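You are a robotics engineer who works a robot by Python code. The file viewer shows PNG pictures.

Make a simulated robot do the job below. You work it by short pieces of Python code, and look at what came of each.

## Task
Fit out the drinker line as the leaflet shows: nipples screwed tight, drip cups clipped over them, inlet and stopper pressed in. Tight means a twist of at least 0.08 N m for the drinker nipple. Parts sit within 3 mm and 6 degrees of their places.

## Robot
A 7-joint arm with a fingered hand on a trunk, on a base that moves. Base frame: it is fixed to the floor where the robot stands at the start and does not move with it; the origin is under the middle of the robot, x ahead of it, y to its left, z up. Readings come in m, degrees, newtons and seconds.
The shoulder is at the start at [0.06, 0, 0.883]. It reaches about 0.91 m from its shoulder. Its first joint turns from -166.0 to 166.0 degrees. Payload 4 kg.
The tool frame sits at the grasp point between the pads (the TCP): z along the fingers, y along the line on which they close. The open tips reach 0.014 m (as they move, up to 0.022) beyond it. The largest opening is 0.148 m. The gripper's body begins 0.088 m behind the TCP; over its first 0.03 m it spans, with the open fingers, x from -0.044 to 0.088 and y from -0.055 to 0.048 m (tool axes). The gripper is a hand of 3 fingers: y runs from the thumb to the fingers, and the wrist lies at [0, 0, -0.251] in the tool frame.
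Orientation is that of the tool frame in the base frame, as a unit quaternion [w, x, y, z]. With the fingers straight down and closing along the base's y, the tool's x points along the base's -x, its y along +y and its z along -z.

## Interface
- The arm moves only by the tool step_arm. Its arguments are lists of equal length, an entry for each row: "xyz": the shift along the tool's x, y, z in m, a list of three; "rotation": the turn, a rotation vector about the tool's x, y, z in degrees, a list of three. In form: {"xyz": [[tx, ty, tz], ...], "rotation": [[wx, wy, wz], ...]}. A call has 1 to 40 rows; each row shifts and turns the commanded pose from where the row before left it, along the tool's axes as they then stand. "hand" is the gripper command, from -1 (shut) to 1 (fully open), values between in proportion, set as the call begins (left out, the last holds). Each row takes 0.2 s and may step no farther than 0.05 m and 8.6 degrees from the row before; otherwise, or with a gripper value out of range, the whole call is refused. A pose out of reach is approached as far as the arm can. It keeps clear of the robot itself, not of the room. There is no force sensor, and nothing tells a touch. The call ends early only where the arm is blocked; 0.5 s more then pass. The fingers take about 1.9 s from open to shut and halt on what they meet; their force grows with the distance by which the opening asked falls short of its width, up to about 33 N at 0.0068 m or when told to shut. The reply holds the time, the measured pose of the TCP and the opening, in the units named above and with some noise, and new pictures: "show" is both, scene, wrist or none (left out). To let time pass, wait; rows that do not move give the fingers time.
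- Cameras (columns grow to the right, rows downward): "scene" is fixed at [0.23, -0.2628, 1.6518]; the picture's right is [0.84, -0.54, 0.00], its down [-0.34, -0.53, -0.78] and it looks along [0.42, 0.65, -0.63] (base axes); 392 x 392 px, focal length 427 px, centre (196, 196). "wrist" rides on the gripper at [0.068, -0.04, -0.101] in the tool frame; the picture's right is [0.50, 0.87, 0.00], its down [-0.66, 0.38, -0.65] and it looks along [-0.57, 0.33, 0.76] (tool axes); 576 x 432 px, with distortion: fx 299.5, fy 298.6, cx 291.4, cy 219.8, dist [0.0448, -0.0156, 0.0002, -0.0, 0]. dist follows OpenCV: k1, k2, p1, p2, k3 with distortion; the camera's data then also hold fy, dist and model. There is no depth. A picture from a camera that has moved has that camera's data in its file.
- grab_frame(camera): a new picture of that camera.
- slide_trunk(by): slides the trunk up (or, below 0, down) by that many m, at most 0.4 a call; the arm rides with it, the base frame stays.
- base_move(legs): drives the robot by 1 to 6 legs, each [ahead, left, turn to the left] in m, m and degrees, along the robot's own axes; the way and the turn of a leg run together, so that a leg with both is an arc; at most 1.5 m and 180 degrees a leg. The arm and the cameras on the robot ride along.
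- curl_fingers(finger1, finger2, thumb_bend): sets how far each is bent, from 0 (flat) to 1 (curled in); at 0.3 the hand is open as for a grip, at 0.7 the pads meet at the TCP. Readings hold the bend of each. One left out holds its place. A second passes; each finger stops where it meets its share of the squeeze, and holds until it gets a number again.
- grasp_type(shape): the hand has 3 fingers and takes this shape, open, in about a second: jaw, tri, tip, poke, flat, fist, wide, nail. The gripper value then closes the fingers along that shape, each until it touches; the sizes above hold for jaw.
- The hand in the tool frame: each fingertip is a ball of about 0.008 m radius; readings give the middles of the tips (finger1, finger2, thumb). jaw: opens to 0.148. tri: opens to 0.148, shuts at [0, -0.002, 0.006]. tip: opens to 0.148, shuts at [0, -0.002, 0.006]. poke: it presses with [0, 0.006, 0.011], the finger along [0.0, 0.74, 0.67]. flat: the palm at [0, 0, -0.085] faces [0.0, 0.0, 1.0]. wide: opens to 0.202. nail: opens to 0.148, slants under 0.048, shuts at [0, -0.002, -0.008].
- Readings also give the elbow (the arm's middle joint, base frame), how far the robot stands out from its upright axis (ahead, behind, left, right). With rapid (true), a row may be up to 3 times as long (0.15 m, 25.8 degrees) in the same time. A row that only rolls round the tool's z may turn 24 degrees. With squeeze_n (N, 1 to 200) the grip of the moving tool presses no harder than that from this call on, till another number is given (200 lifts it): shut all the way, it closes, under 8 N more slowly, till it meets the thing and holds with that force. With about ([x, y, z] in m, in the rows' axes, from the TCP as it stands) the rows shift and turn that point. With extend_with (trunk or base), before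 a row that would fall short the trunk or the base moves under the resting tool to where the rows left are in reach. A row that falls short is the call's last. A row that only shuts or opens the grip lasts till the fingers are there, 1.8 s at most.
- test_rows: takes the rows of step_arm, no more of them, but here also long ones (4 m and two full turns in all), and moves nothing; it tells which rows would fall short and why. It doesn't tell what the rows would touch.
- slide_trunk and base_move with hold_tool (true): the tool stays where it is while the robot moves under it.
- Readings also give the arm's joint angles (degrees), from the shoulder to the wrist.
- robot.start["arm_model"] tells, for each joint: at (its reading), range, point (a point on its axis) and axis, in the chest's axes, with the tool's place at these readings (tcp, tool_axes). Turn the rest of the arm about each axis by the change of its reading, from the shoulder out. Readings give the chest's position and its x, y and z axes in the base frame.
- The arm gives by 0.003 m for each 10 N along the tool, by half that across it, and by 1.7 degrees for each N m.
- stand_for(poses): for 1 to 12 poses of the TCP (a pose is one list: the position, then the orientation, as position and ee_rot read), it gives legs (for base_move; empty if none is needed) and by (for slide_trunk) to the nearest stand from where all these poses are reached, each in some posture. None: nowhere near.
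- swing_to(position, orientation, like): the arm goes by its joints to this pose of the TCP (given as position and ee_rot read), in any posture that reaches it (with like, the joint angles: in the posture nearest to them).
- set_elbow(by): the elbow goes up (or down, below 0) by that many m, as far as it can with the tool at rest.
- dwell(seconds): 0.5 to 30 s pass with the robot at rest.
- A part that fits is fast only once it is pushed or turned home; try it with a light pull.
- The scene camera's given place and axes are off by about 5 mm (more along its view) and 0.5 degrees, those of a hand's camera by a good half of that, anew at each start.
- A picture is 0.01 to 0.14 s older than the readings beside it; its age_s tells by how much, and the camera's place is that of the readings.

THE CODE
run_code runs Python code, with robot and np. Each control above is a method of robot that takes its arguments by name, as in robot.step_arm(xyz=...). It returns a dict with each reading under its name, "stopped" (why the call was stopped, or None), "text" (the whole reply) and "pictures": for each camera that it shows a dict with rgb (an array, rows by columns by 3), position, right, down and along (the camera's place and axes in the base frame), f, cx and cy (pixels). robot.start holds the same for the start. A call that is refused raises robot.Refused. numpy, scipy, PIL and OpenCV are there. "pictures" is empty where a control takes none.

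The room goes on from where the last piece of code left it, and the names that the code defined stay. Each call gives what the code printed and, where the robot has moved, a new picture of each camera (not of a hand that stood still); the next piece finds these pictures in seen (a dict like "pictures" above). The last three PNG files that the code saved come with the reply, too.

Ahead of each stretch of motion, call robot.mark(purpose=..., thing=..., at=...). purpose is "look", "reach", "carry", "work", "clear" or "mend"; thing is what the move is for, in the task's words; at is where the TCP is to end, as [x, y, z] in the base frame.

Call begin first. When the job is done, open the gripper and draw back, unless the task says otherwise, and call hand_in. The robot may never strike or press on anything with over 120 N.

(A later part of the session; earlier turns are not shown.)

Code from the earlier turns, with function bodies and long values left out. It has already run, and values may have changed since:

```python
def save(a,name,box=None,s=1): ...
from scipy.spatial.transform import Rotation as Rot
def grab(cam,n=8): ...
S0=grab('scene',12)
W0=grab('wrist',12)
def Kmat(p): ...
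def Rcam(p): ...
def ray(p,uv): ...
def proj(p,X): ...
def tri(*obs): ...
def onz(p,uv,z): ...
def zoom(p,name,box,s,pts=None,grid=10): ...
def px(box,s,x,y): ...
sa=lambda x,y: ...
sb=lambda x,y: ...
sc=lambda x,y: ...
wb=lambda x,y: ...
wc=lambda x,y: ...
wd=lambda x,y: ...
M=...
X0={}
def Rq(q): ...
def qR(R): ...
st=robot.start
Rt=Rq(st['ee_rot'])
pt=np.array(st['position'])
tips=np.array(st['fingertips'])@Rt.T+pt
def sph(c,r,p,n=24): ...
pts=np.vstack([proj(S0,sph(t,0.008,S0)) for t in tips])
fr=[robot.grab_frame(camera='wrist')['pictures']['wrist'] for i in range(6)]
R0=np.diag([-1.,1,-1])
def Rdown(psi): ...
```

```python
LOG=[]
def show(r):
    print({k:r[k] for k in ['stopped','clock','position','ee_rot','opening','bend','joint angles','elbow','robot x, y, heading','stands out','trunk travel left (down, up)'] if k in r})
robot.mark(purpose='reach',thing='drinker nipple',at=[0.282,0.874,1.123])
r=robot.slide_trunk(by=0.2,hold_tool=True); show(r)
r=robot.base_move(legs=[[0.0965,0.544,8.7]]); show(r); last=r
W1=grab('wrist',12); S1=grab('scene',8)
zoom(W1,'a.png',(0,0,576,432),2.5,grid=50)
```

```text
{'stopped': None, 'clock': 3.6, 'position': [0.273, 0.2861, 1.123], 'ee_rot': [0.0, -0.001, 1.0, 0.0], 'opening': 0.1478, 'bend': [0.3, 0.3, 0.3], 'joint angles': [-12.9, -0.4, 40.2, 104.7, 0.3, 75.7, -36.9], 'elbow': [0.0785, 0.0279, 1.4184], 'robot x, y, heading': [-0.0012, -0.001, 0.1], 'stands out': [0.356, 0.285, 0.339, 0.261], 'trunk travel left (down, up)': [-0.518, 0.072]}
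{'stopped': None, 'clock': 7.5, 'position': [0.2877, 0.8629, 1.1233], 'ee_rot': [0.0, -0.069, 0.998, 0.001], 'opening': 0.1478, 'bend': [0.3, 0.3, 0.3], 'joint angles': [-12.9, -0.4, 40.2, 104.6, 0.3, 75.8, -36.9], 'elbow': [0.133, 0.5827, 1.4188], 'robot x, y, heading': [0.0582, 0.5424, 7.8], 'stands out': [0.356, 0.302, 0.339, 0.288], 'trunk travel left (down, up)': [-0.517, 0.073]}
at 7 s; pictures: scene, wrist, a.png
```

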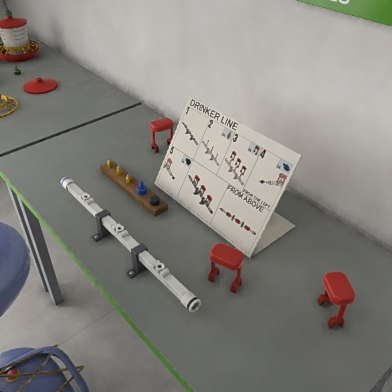

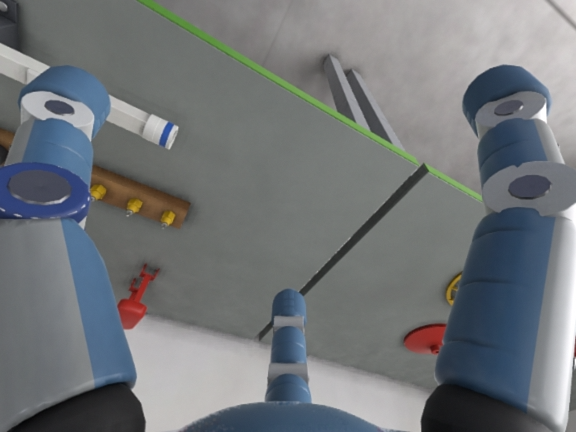

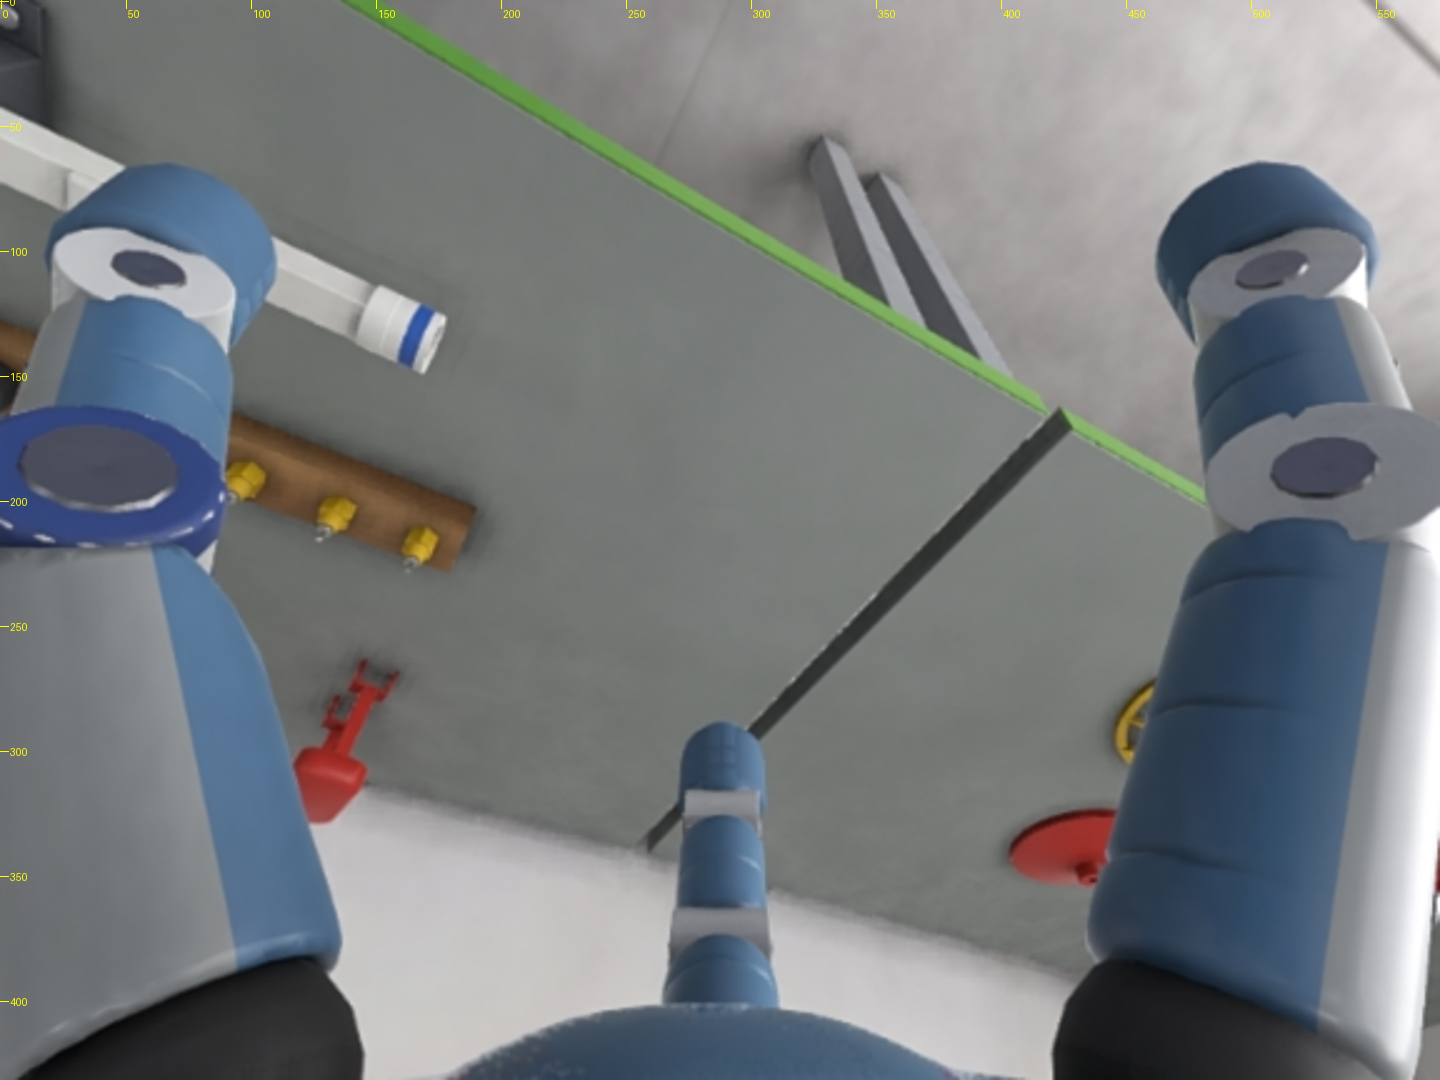

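```python
zoom(W1,'a.png',(80,100,200,240),9)
zoom(W1,'b.png',(100,250,180,340),10)
print(W1['position'],W1['right'],W1['along'])
for k,uv,z in [('n1',(168,218),0.85)]: print(onz(W1,uv,z))
```

```text
[0.2252 0.8128 1.2246] [-0.615   0.7885  0.    ] [ 0.5161  0.4025 -0.756 ]
[0.6018 0.8508 0.85  ]
at 7 s; pictures: a.png, b.png
```

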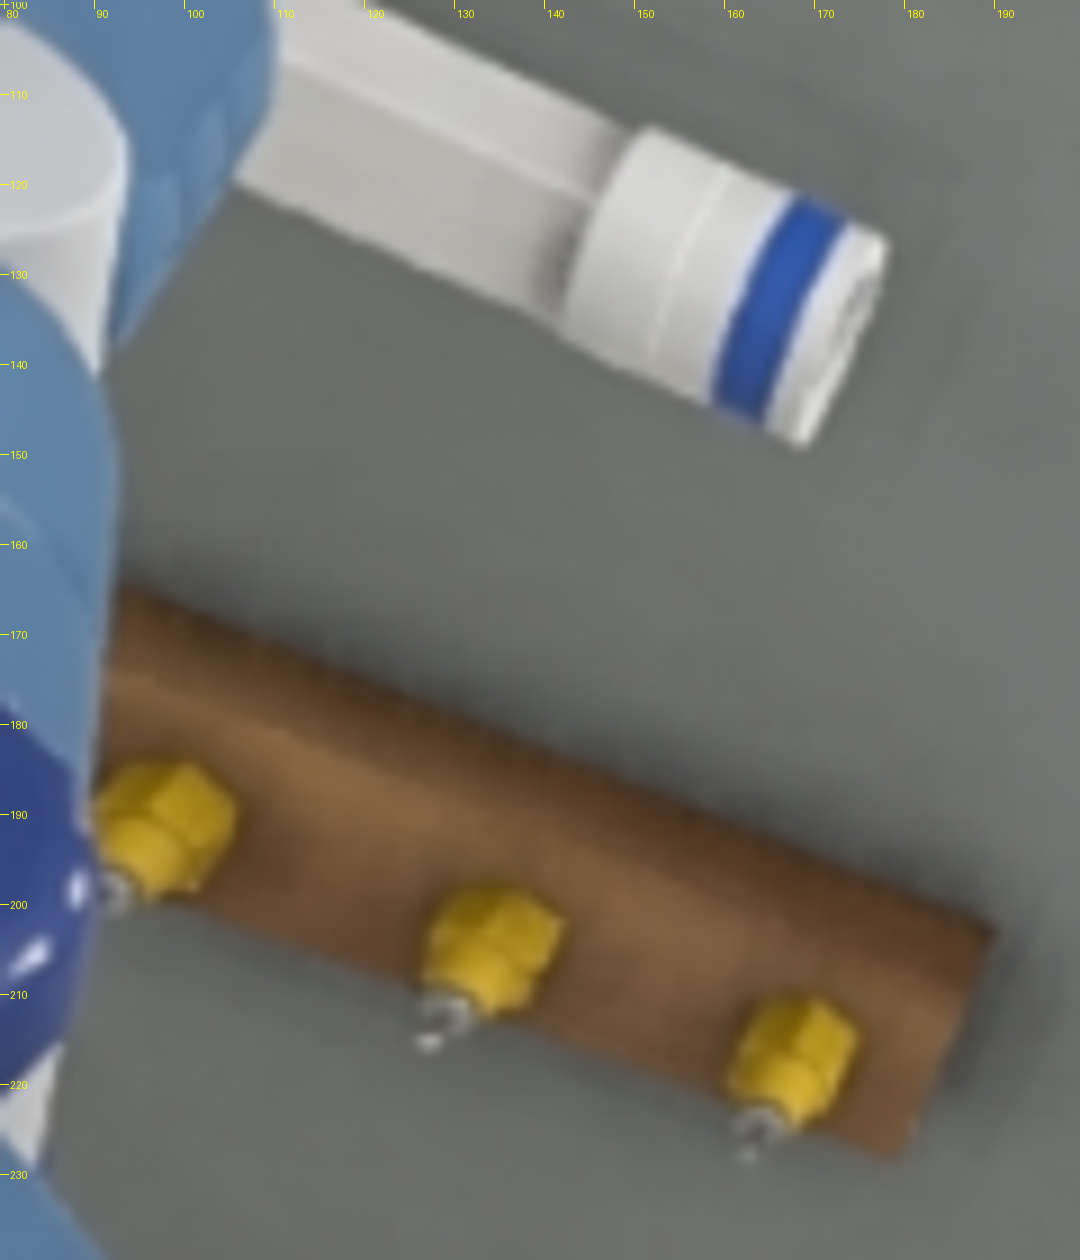

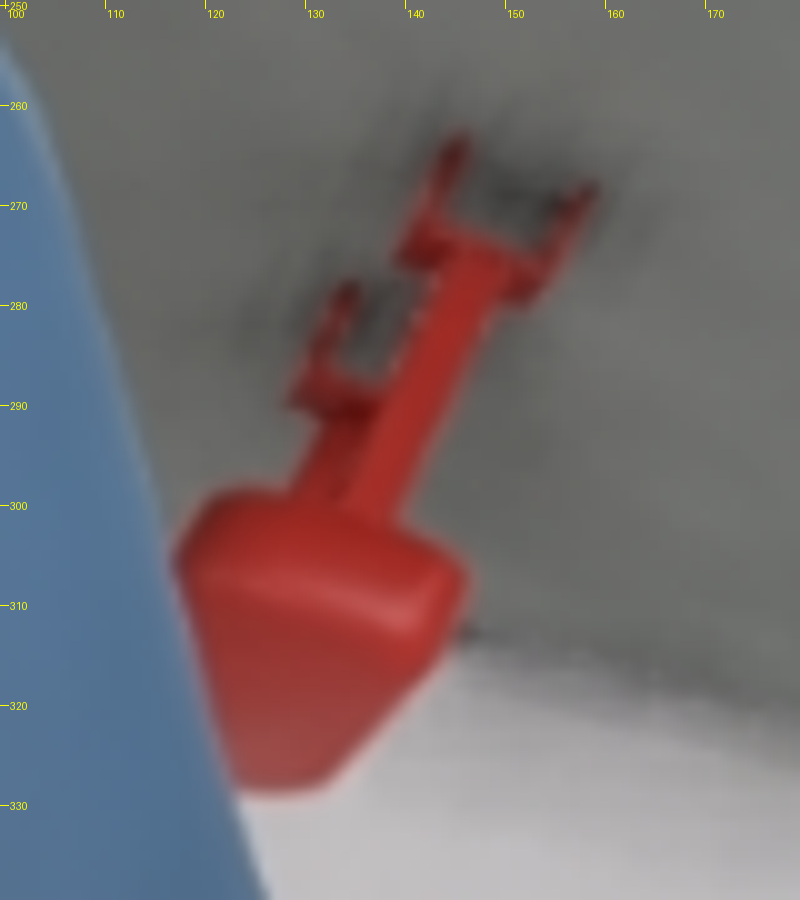

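```python
w1a=lambda x,y:px((80,100),9,x,y)
for k,a,b in [('n1tip',wb(1010,964),w1a(748,1156)),('n2tip',wb(850,928),w1a(428,1043)),('n1',wb(980,882),w1a(793,1062)),('n2',wb(825,843),w1a(492,950)),('n3',wb(667,806),w1a(162,828)),('rackNLtop',wb(1087,830),w1a(960,1005)),('rackNLbot',wb(1060,768),w1a(997,930)),('screwL',wb(630,164),(3.5,7))]:
    print(k,*tri((W0,a),(W1,b)))
from scipy.spatial.transform import Slerp
CMD={'p':np.array(last['position']),'R':Rq(last['ee_rot'])}
def sync(r): CMD['p']=np.array(r['position'],float); CMD['R']=Rq(r['ee_rot'])
def rows_from(poses,p=None,R=None):
    p=CMD['p'] if p is None else p; R=CMD['R'] if R is None else R
    xyz=[];rot=[]
    for q,Q in poses:
        xyz.append((R.T@(q-p)).tolist()); rot.append(Rot.from_matrix(R.T@Q).as_rotvec(degrees=True).tolist()); p,R=q,Q
    return xyz,rot
def lin(p0,R0_,p1,R1,step=0.035,astep=8.0,n=None):
    rv=Rot.from_matrix(R0_.T@R1).as_rotvec()
    n=n or max(1,int(np.ceil(max(np.linalg.norm(p1-p0)/step,np.degrees(np.linalg.norm(rv))/astep)-1e-9)))
    return [(p0+(p1-p0)*i/n,R0_@Rot.from_rotvec(rv*i/n).as_matrix()) for i in range(1,n+1)]
def run(poses,**kw):
    global last
    for i in range(0,len(poses),40):
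        ps=poses[i:i+40]; xyz,rot=rows_from(ps)
        r=robot.step_arm(xyz=xyz,rotation=rot,**kw); last=r
        CMD['p'],CMD['R']=np.array(ps[-1][0],float),ps[-1][1]
        if r['stopped']: print('STOPPED',r['text']); break
    e=np.array(r['position'])-CMD['p']; er=Rot.from_matrix(Rq(r['ee_rot'])@CMD['R'].T).as_rotvec(degrees=True)
    print('t',r['clock'],'pos',r['position'],'err mm',np.round(e*1000,1),'rot err',np.round(er,2),'open',r['opening'],'bend',r['bend'],'q',r['joint angles'],'chest',r['chest position'])
    return r
def test(poses):
    xyz,rot=rows_from(poses); print(robot.test_rows(xyz=xyz,rotation=rot)['text'])
def goto(p,R=None,step=0.035,astep=8.0,n=None,**kw):
    R=CMD['R'] if R is None else R
    return run(lin(CMD['p'],CMD['R'],np.array(p,float),R,step,astep,n),**kw)
def hv(o): return float(np.clip(2*o/0.148-1,-1,1))
test(lin(CMD['p'],CMD['R'],np.array([0.605,0.85,0.87]),Rdown(60)))
```

```text
n1tip [0.6199 0.8519 0.8562] [0.0012, 0.0012]
n2tip [0.6282 0.7975 0.8564] [0.0009, 0.0009]
n1 [0.6196 0.8518 0.83  ] [0.0012, 0.0012]
n2 [0.6279 0.798  0.8294] [0.0011, 0.0011]
n3 [0.6354 0.7437 0.8301] [0.0009, 0.0009]
rackNLtop [0.593  0.8716 0.8217] [0.0025, 0.0025]
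rackNLbot [0.5931 0.8724 0.7989] [0.0015, 0.0015]
screwL [0.4592 0.5859 0.8044] [0.0013, 0.0013]
every row is in reach
fingertips at the last pose, as now bent (base frame): [[0.535, 0.808, 0.865], [0.606, 0.931, 0.865], [0.677, 0.808, 0.865]]
at 7 s; pictures: scene, wrist
```

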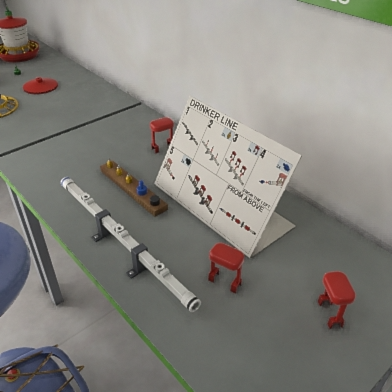

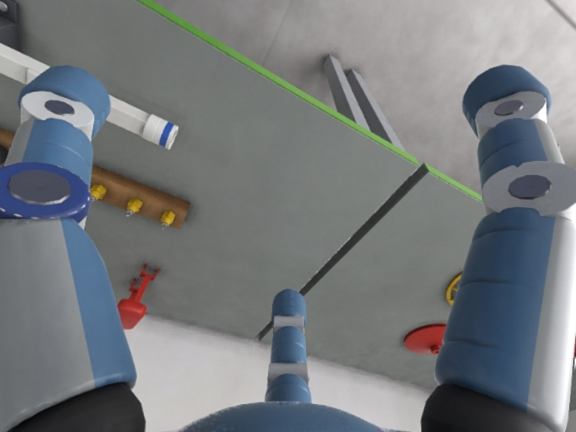

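```python
V={}
def view(name,n=12,r=None):
    r=r or last
    p=grab('wrist',n); p['tp']=np.array(r['position']); p['tR']=Rq(r['ee_rot']); p['cp']=CMD['p'].copy(); p['cR']=CMD['R'].copy(); p['tips']=np.array(r['fingertips']); p['q']=r['joint angles']
    V[name]=p
    return p
W0['tp']=np.array(st['position']);W0['tR']=Rq(st['ee_rot']);W0['tips']=np.array(st['fingertips']);V['W0']=W0
W1['tp']=np.array(last['position']);W1['tR']=Rq(last['ee_rot']);W1['tips']=np.array(last['fingertips']);V['W1']=W1
robot.mark(purpose='reach',thing='drinker nipple',at=[0.635,0.744,0.835])
goto([0.44,0.765,1.02],Rdown(14))
W2=view('W2'); zoom(W2,'a.png',(0,0,576,432),2.5,grid=50)
print(W2['tR'].T@(W2['position']-W2['tp']))
```

```text
t 9.2 pos [0.4416, 0.7654, 1.0239] err mm [1.6 0.4 3.9] rot err [-0.03  0.23 -0.33] open 0.1478 bend [0.3, 0.3, 0.3] q [-0.6, 11.1, 28.2, 110.8, -6.1, 59.8, -64.4] chest [0.0585, 0.5425, 1.0823]
[ 0.0682 -0.0393 -0.0996]
at 9 s; pictures: scene, wrist, a.png
```

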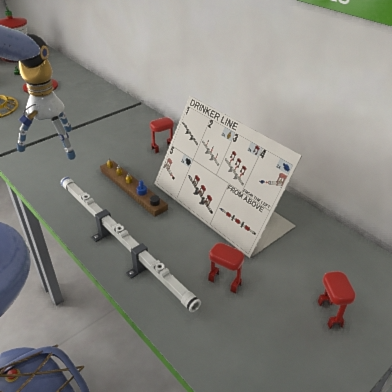

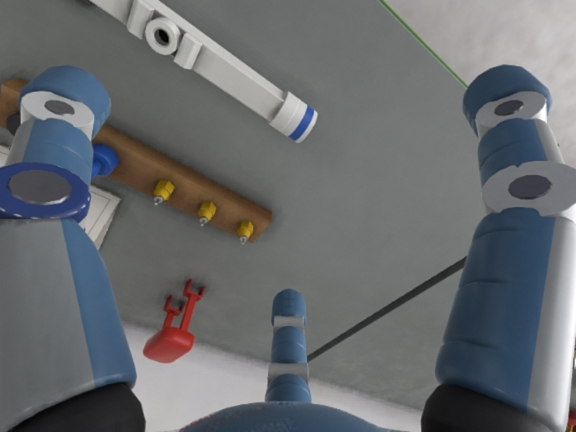

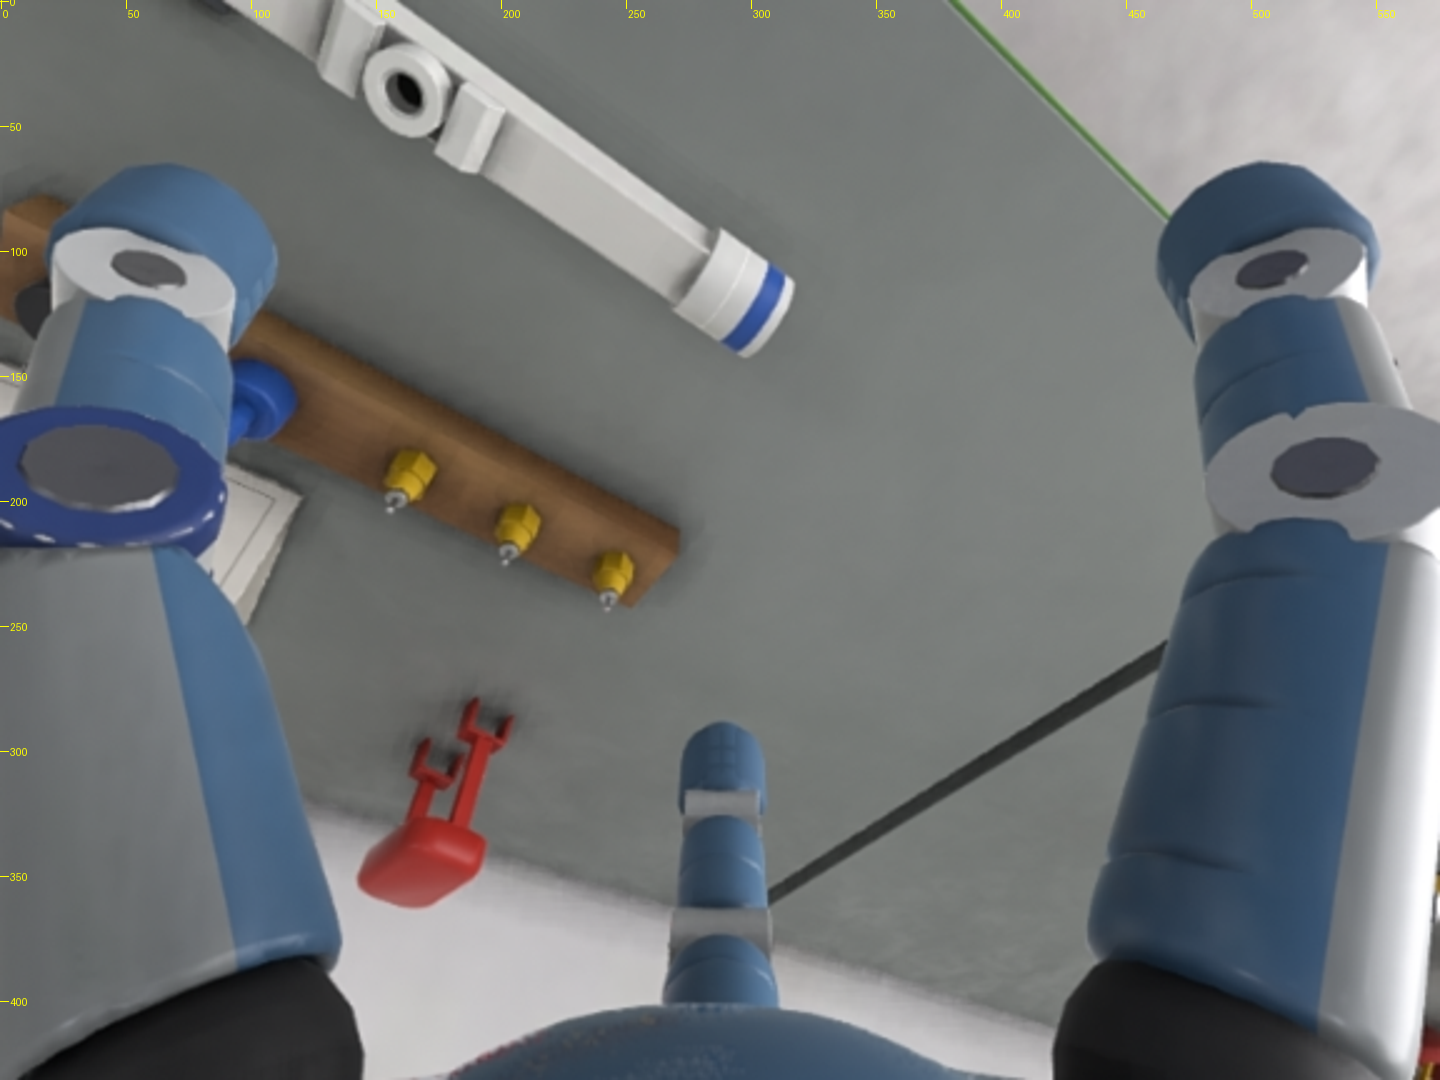

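```python
print(W2['position'], seen['wrist']['position'], seen['wrist']['age_s'])
W2b=grab('wrist',12); print(W2b['position'],W2b['right'],W2b['along'], W2['right'],W2['along'])
print(np.abs(W2b['rgb'].astype(float)-W2['rgb']).mean())
zoom(W2b,'a.png',(110,0,330,150),6)
zoom(W2b,'b.png',(140,160,290,260),9)
zoom(W2b,'c.png',(130,270,220,370),9)
```

```text
[0.385  0.7111 1.1238] [0.385  0.7111 1.1238] 0.023
[0.385  0.7111 1.1238] [-0.6909  0.723  -0.0012] [ 0.4718  0.4496 -0.7584] [-0.6909  0.723  -0.0012] [ 0.4718  0.4496 -0.7584]
0.3578773362482853
at 9 s; pictures: a.png, b.png, c.png
```

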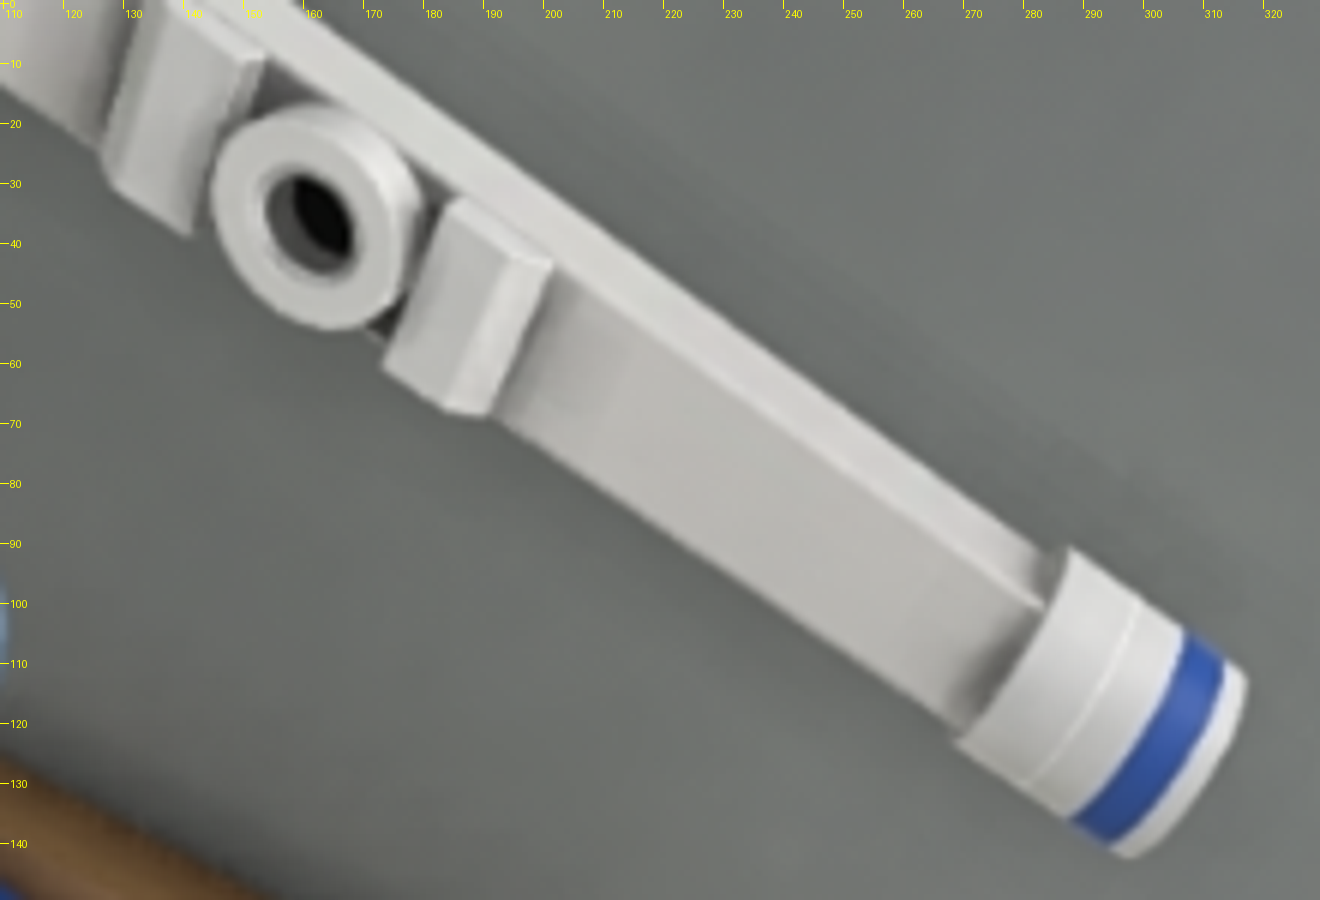

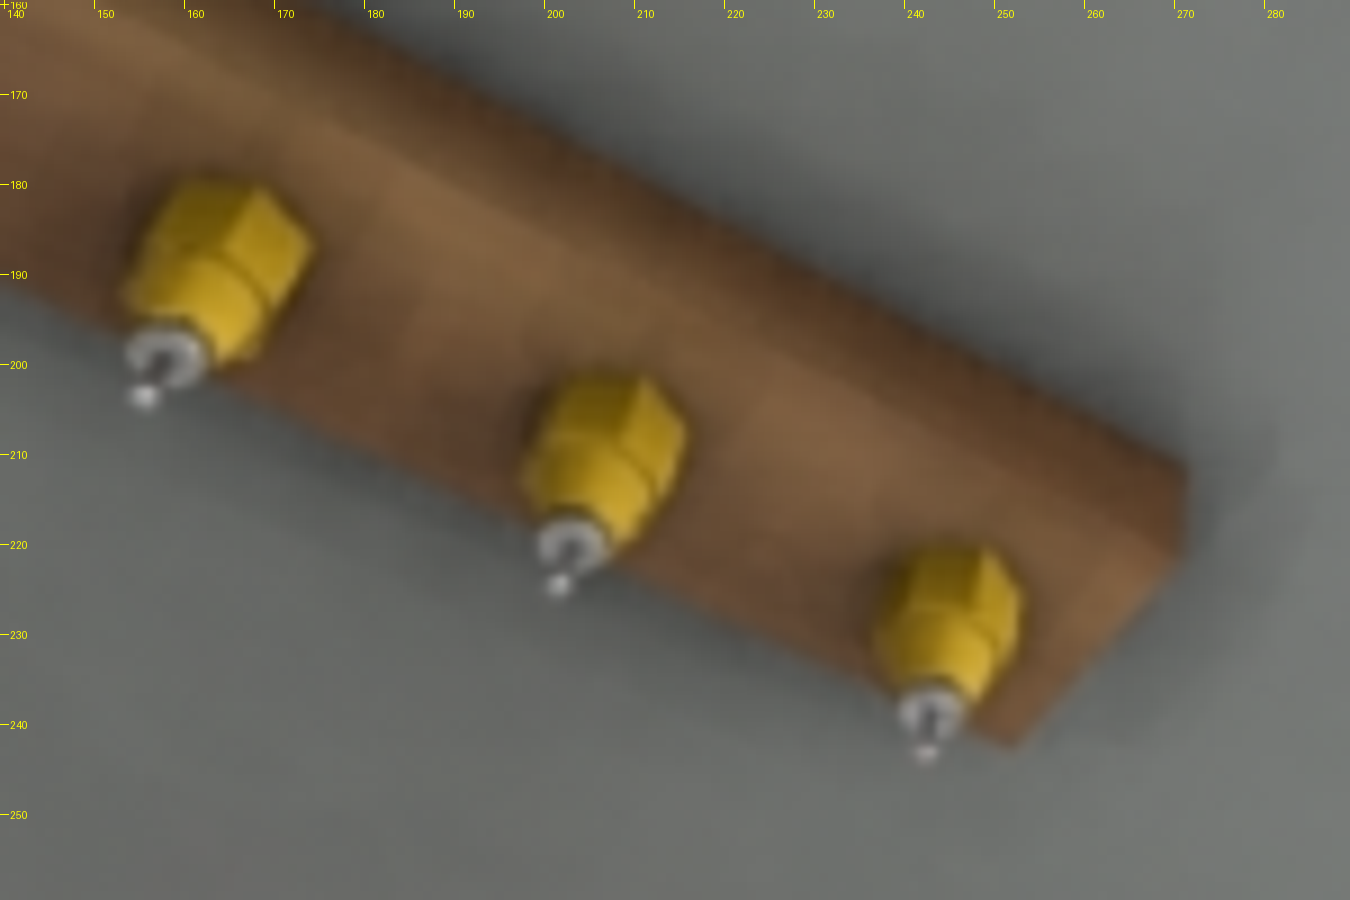

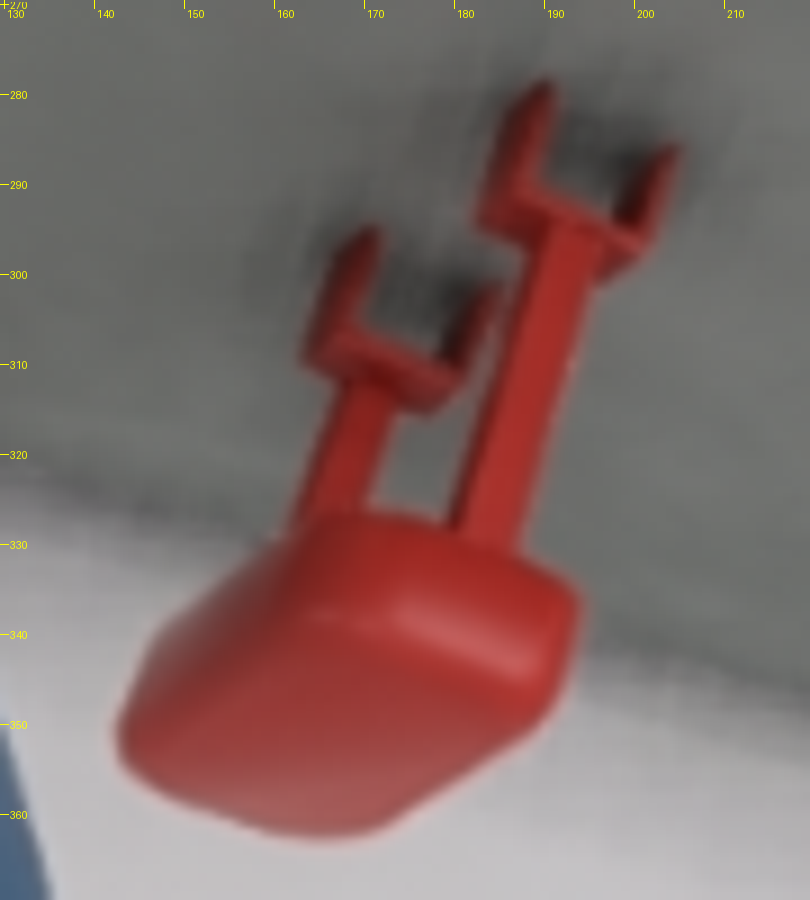

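```python
from scipy.optimize import least_squares
w2a=lambda x,y:px((110,0),6,x,y); w2b=lambda x,y:px((140,160),9,x,y); w2c=lambda x,y:px((130,270),9,x,y)
OBS=[]
def ob(v,k,uv,s=0.4): OBS.append((v,k,np.array(uv,float),s))
for k in ['hL','hM','hR','screwL','screwR','stoptop','inlettop','n1','n2','n3','leafL']:
    ob('S',k,M[k][0],0.5); ob('W0',k,M[k][1],0.5)
ob('S','rackNLtop',sa(500,162),0.7);ob('W0','rackNLtop',wb(1087,830),1);ob('W2','rackNLtop',w2b(1184,558),1)
ob('S','rackNRbot',sa(1052,664),0.7);ob('W0','rackNRbot',wb(183,545),0.7)
ob('W0','rackNLbot',wb(1060,768),0.7);ob('W1','rackNLbot',w1a(997,930),0.7);ob('W2','rackNLbot',w2b(1188,468),0.7)
ob('W1','rackFLtop',w1a(898,1162),0.7);ob('W2','rackFLtop',w2b(1015,750),0.7)
ob('W0','n1tip',wb(1010,964));ob('W0','n2tip',wb(850,928));ob('W0','n3tip',wb(683,888))
ob('W1','n1tip',w1a(748,1156));ob('W1','n2tip',w1a(428,1043))
ob('W2','n1tip',w2b(927,753));ob('W2','n2tip',w2b(558,585));ob('W2','n3tip',w2b(145,396))
ob('W1','n1cap',w1a(759,1126));ob('W1','n2cap',w1a(443,1017))
ob('W2','n1cap',w2b(931,713));ob('W2','n2cap',w2b(573,546));ob('W2','n3cap',w2b(165,357))
ob('W1','n1',w1a(793,1062),.7);ob('W1','n2',w1a(492,950),.7);ob('W1','n3',w1a(162,828),.7)
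ob('W2','hL',w2a(311,226));ob('W2','leafL',(120.6,198.4),.7);ob('W1','screwL',(3.5,7),1)
CAMT0=np.array([0.0685,-0.0397,-0.1008]); 
CAMR0=Rot.from_matrix(np.mean([V[k]['tR'].T@Rcam(V[k]) for k in V],0)).as_matrix()
def mkcam(p,pos,R):
    q={k:p[k] for k in p if k not in('position','right','down','along')}; q['position']=pos; q['right'],q['down'],q['along']=R.T; return q
def fproj(p,pos,R,X):
    Xc=(np.atleast_2d(X)-pos)@R; n=Xc[:,:2]/Xc[:,2:]; r2=(n**2).sum(1,keepdims=True); d=p.get('dist',np.zeros(5))
    n=n*(1+d[0]*r2+d[1]*r2*r2); return n*[p['f'],p.get('fy',p['f'])]+[p['cx'],p['cy']]
def toolpose(p):
    # blend the TCP reading with the one implied by the camera reading
    R2=Rcam(p)@CAMR0.T; R=Rot.from_matrix(np.array([p['tR'],R2])).mean().as_matrix()
    t2=p['position']-R@CAMT0
    return 0.6*p['tp']+0.4*t2,R
CAL={'ct':CAMT0.copy(),'cR':CAMR0.copy(),'sp':S0['position'].copy(),'sR':Rcam(S0),'dv':{}}
PT={}
def wcam(name):
    p=V[name];t,R=toolpose(p); d=CAL['dv'].get(name,np.zeros(6)); t=t+d[:3];R=Rot.from_rotvec(d[3:]).as_matrix()@R
    return mkcam(p,t+R@CAL['ct'],R@CAL['cR'])
def scam(p=None): return mkcam(p or S0,CAL['sp'],CAL['sR'])
def cam(v): return scam() if v=='S' else wcam(v)
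CONS=[]   # functions of PT-like dict -> residual list
def bundle(verbose=True):
    vs=sorted({o[0] for o in OBS if o[0]!='S'}); ks=sorted({o[1] for o in OBS})
    for k in ks:
        if k not in PT:
            oo=[(cam(o[0]),o[2]) for o in OBS if o[1]==k]
            PT[k]=tri(*oo)[0] if len(oo)>1 else onz(*oo[0],0.85)
    TP={v:toolpose(V[v]) for v in vs}
    x0=np.r_[np.zeros(12+6*len(vs)),np.concatenate([PT[k] for k in ks])]
    def un(x):
        return CAMT0+x[:3],CAMR0@Rot.from_rotvec(x[3:6]).as_matrix(),S0['position']+x[6:9],Rcam(S0)@Rot.from_rotvec(x[9:12]).as_matrix(),{v:x[12+6*i:18+6*i] for i,v in enumerate(vs)},{k:x[12+6*len(vs)+3*i:15+6*len(vs)+3*i] for i,k in enumerate(ks)}
    def f(x):
        ct,cR,sp,sR,dv,P=un(x); C={'S':(S0,sp,sR)}
        for v in vs:
            t,R=TP[v];t=t+dv[v][:3];R=Rot.from_rotvec(dv[v][3:]).as_matrix()@R; C[v]=(V[v],t+R@ct,R@cR)
        r=[(fproj(*C[v],P[k])[0]-uv)/s for v,k,uv,s in OBS]
        r+=[x[:3]/0.003,x[3:6]/np.radians(.35),x[6:9]/0.008,x[9:12]/np.radians(.6)]
        for v in vs: r+=[dv[v][:3]/0.0005,dv[v][3:]/np.radians(.08)]
        for c in CONS: r.append(np.atleast_1d(c(P,ct,cR)))
        return np.concatenate(r)
    s=least_squares(f,x0,x_scale=1e-3,loss='soft_l1',f_scale=2)
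    CAL['ct'],CAL['cR'],CAL['sp'],CAL['sR'],CAL['dv'],P=un(s.x); PT.update(P)
    sd=np.sqrt(np.diag(np.linalg.pinv(s.jac.T@s.jac)))
    if verbose:
        print('cost',s.cost,'n',len(s.fun),'dcam mm',s.x[:3]*1e3,'+-',sd[:3]*1e3,'deg',np.degrees(s.x[3:6]),'+-',np.degrees(sd[3:6]),'scene',s.x[6:9]*1e3,np.degrees(s.x[9:12]))
        for i,k in enumerate(ks): print(k,P[k],np.round(sd[12+6*len(vs)+3*i:15+6*len(vs)+3*i]*1e3,1))
        for i,o in enumerate(OBS):
            e=s.fun[2*i:2*i+2]
            if np.abs(e).max()>2: print('  res',o[0],o[1],e*o[3])
        for v in vs: print(v,np.round(CAL['dv'][v][:3]*1e3,1),np.round(np.degrees(CAL['dv'][v][3:]),2),end='; ')
CONS.append(lambda P,ct,cR:np.r_[(P['hL'][2]-P['hM'][2]),(P['hR'][2]-P['hM'][2]),P['hL']+P['hR']-2*P['hM'],P['screwL'][2]-P['screwR'][2],P['rackNLbot'][2]-P['rackNRbot'][2]]/0.0002)
CONS.append(lambda P,ct,cR:np.concatenate([np.r_[(P[n+'cap']-P[n+'tip'])[:2],P[n+'cap'][2]-P['n2cap'][2],P[n+'tip'][2]-P['n2tip'][2]] for n in['n1','n2','n3']])/0.0004)
bundle()
```

```text
cost 4.198169578250311 n 151 dcam mm [ 0.4549  1.5448 -0.6089] +- [2.7693 2.8519 2.9469] deg [-0.1447 -0.0859  0.1143] +- [0.2053 0.1574 0.1502] scene [ 2.337  -5.5563 -4.6022] [-0.3397  0.5596 -0.1842]
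hL [0.4773 0.6756 0.8798] [3.1 3.  3.3]
hM [0.5024 0.5072 0.8798] [3.2 3.1 3.3]
hR [0.5275 0.3388 0.8798] [3.5 3.2 3.3]
inlettop [0.6495 0.6744 0.8644] [4.6 5.1 4.8]
leafL [0.7127 0.7141 0.8038] [3.8 3.5 3.9]
n1 [0.6225 0.8538 0.83  ] [3.5 3.5 3.9]
n1cap [0.623  0.8536 0.8487] [3.3 3.3 3.6]
n1tip [0.6229 0.8537 0.8565] [3.3 3.3 3.6]
n2 [0.6309 0.7998 0.8295] [3.5 3.5 3.8]
n2cap [0.6312 0.7991 0.8487] [3.3 3.3 3.6]
n2tip [0.6312 0.7991 0.8565] [3.3 3.3 3.6]
n3 [0.6385 0.7453 0.8299] [3.5 3.4 3.7]
n3cap [0.6392 0.7445 0.8486] [3.3 3.2 3.6]
n3tip [0.6393 0.7446 0.8564] [3.3 3.2 3.6]
rackFLtop [0.6438 0.8819 0.8217] [4.8 3.7 5.2]
rackNLbot [0.5963 0.875  0.7986] [3.6 3.5 4.1]
rackNLtop [0.5962 0.876  0.8191] [4.  4.2 4.8]
rackNRbot [0.6414 0.5802 0.7986] [4.1 3.9 4.1]
screwL [0.4606 0.5876 0.8042] [3.3 3.3 3.4]
screwR [0.4865 0.4191 0.8042] [3.5 3.3 3.4]
stoptop [0.6599 0.6106 0.8371] [4.6 4.6 4.9]
W0 [0.1 0.  0. ] [ 0.01 -0.01 -0.01]; W1 [0.  0.1 0.1] [ 0.   -0.01  0.01]; W2 [-0.1 -0.1 -0.1] [-0.01  0.01 -0.01];
at 9 s; pictures: none, as the robot has not moved
```

```python
c=wcam('W2')
for n,pp in [('n3',[(181,178),(261,188),(313,243)]),('n2',[(578,373),(643,374),(687,428)]),('n1',[(925,553),(988,546),(1023,595)])]:
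    for q in pp:
        d=onz(c,w2b(*q),0.8205)-PT[n+'cap']; print(n,np.round(np.hypot(*d[:2])*1e3,1),np.round(np.degrees(np.arctan2(d[1],d[0])),1))
d=PT['hL']-PT['hR']; TH=np.degrees(np.arctan2(-d[0],d[1])); print(TH,np.linalg.norm(d)/2)
test(lin(CMD['p'],CMD['R'],np.array([0.639,0.7445,0.885]),Rdown(85)))
```

```text
n3 9.9 -107.8
n3 8.9 -172.9
n3 10.0 124.1
n2 9.0 -110.9
n2 9.5 -169.8
n2 9.9 123.0
n1 7.1 -103.1
n1 9.2 -174.0
n1 10.3 119.3
8.472308995064425 0.17026769294808966
every row is in reach
fingertips at the last pose, as now bent (base frame): [[0.593, 0.676, 0.88], [0.605, 0.817, 0.88], [0.722, 0.736, 0.88]]
at 9 s; pictures: scene, wrist
```

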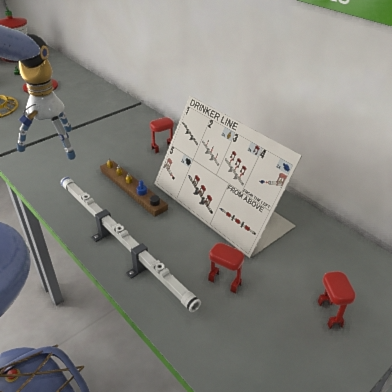

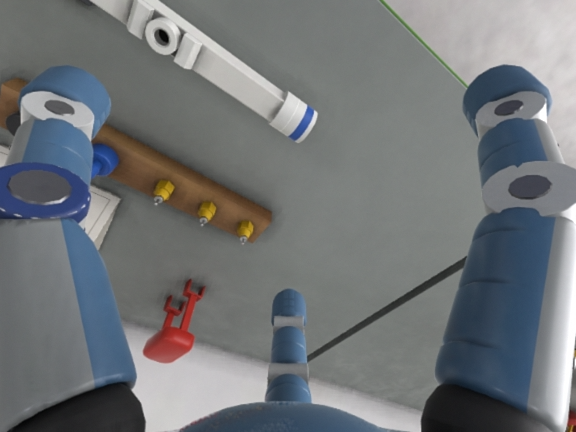

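```python
robot.mark(purpose='reach',thing='drinker nipple',at=[0.623,0.8536,0.835])
goto([0.623,0.8536,0.895],Rdown(68.5),hand=hv(0.040),step=0.03)
W3=view('W3'); S3=grab('scene',10)
c=wcam('W3'); ks=['n1tip','n1cap','n2tip','rackFLtop','rackNLtop','rackNLbot']
tips=W3['tips']@toolpose(W3)[1].T+toolpose(W3)[0]; print(W3['tips'])
pts=np.vstack([proj(c,[PT[k] for k in ks])]+[proj(c,sph(t,0.008,c)) for t in tips])
zoom(W3,'a.png',(0,0,576,432),2.5,pts,grid=50)
zoom(S3,'b.png',(50,70,190,200),8,np.vstack([proj(scam(),sph(t,0.008,scam(),12)) for t in tips]))
```

```text
t 11.3 pos [0.6216, 0.8496, 0.8944] err mm [-1.4 -4.  -0.6] rot err [-0.32  0.06 -0.26] open 0.0462 bend [0.59, 0.59, 0.57] q [-6.7, 54.8, 31.0, 66.7, -27.7, 65.7, -112.4] chest [0.0583, 0.5424, 1.0823]
[[ 0.0246  0.0144  0.0061]
 [-0.0251  0.0143  0.006 ]
 [-0.0001 -0.032   0.0046]]
at 11 s; pictures: scene, wrist, a.png, b.png
```

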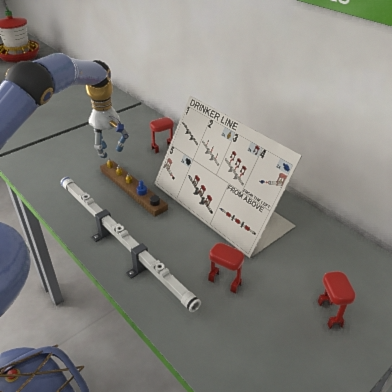

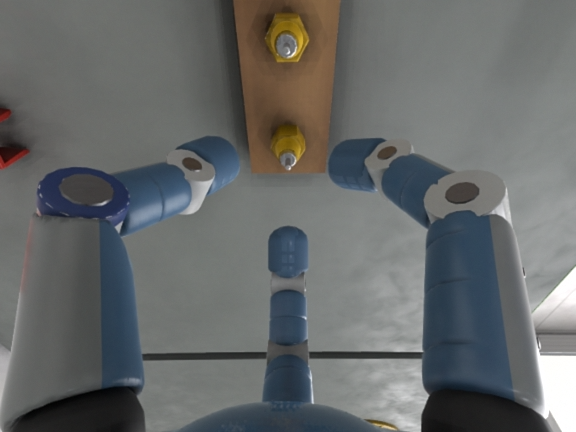

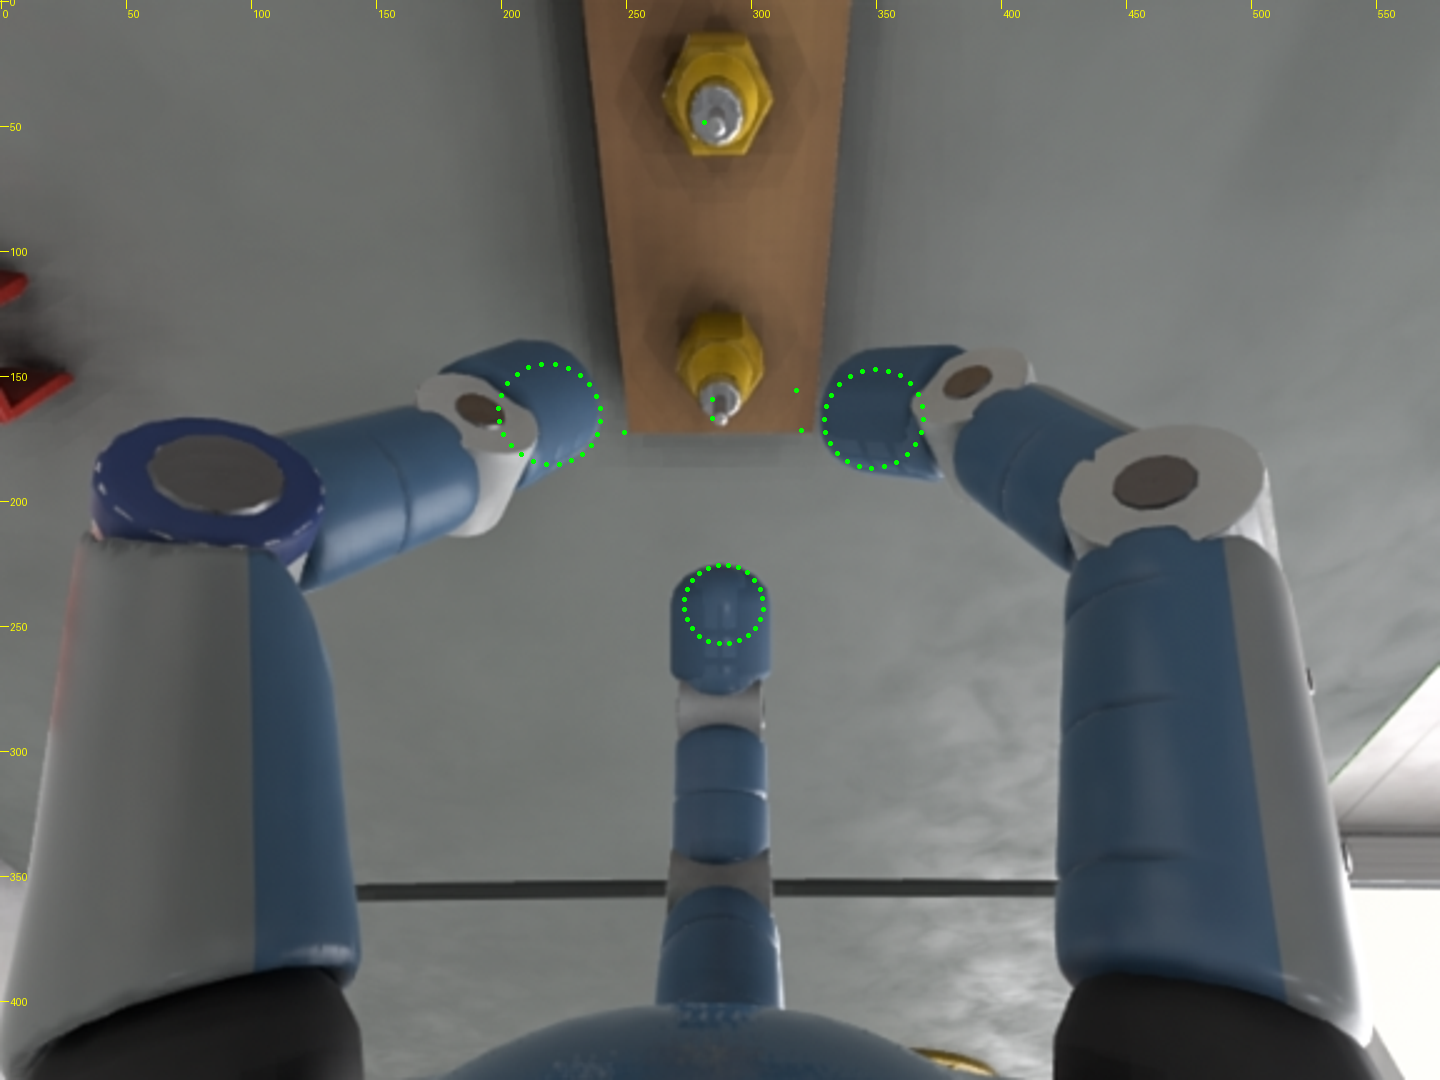

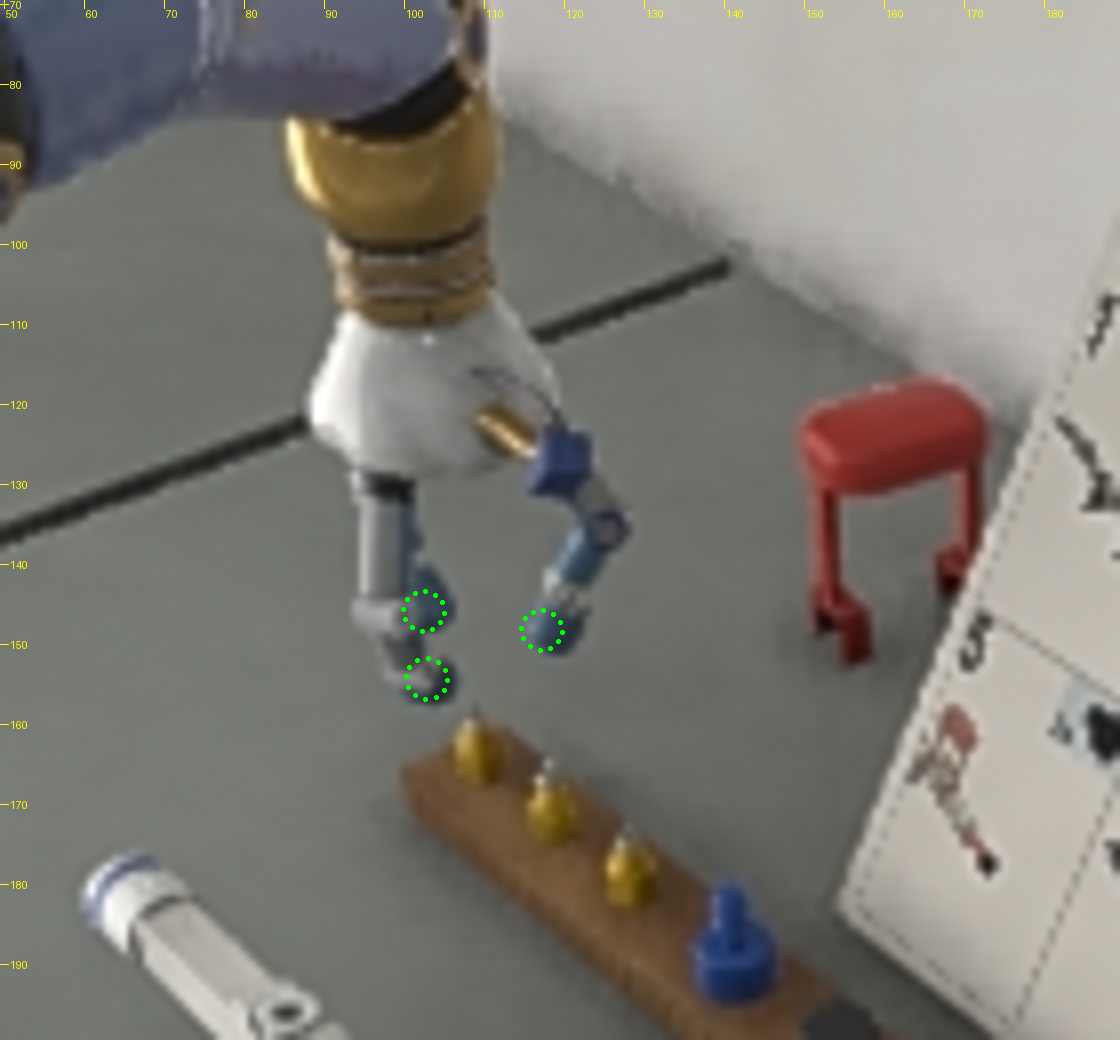

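```python
zoom(W3,'a.png',(240,110,340,190),12)
zoom(W3,'b.png',(240,0,340,80),12)
W3b=grab('wrist',4); print(W3b['position'],W3['position'],np.abs(W3b['rgb'].astype(float)-W3['rgb']).mean())
```

```text
[0.6319 0.7702 0.9953] [0.6319 0.7702 0.9953] 3.670779213820302
at 11 s; pictures: a.png, b.png
```

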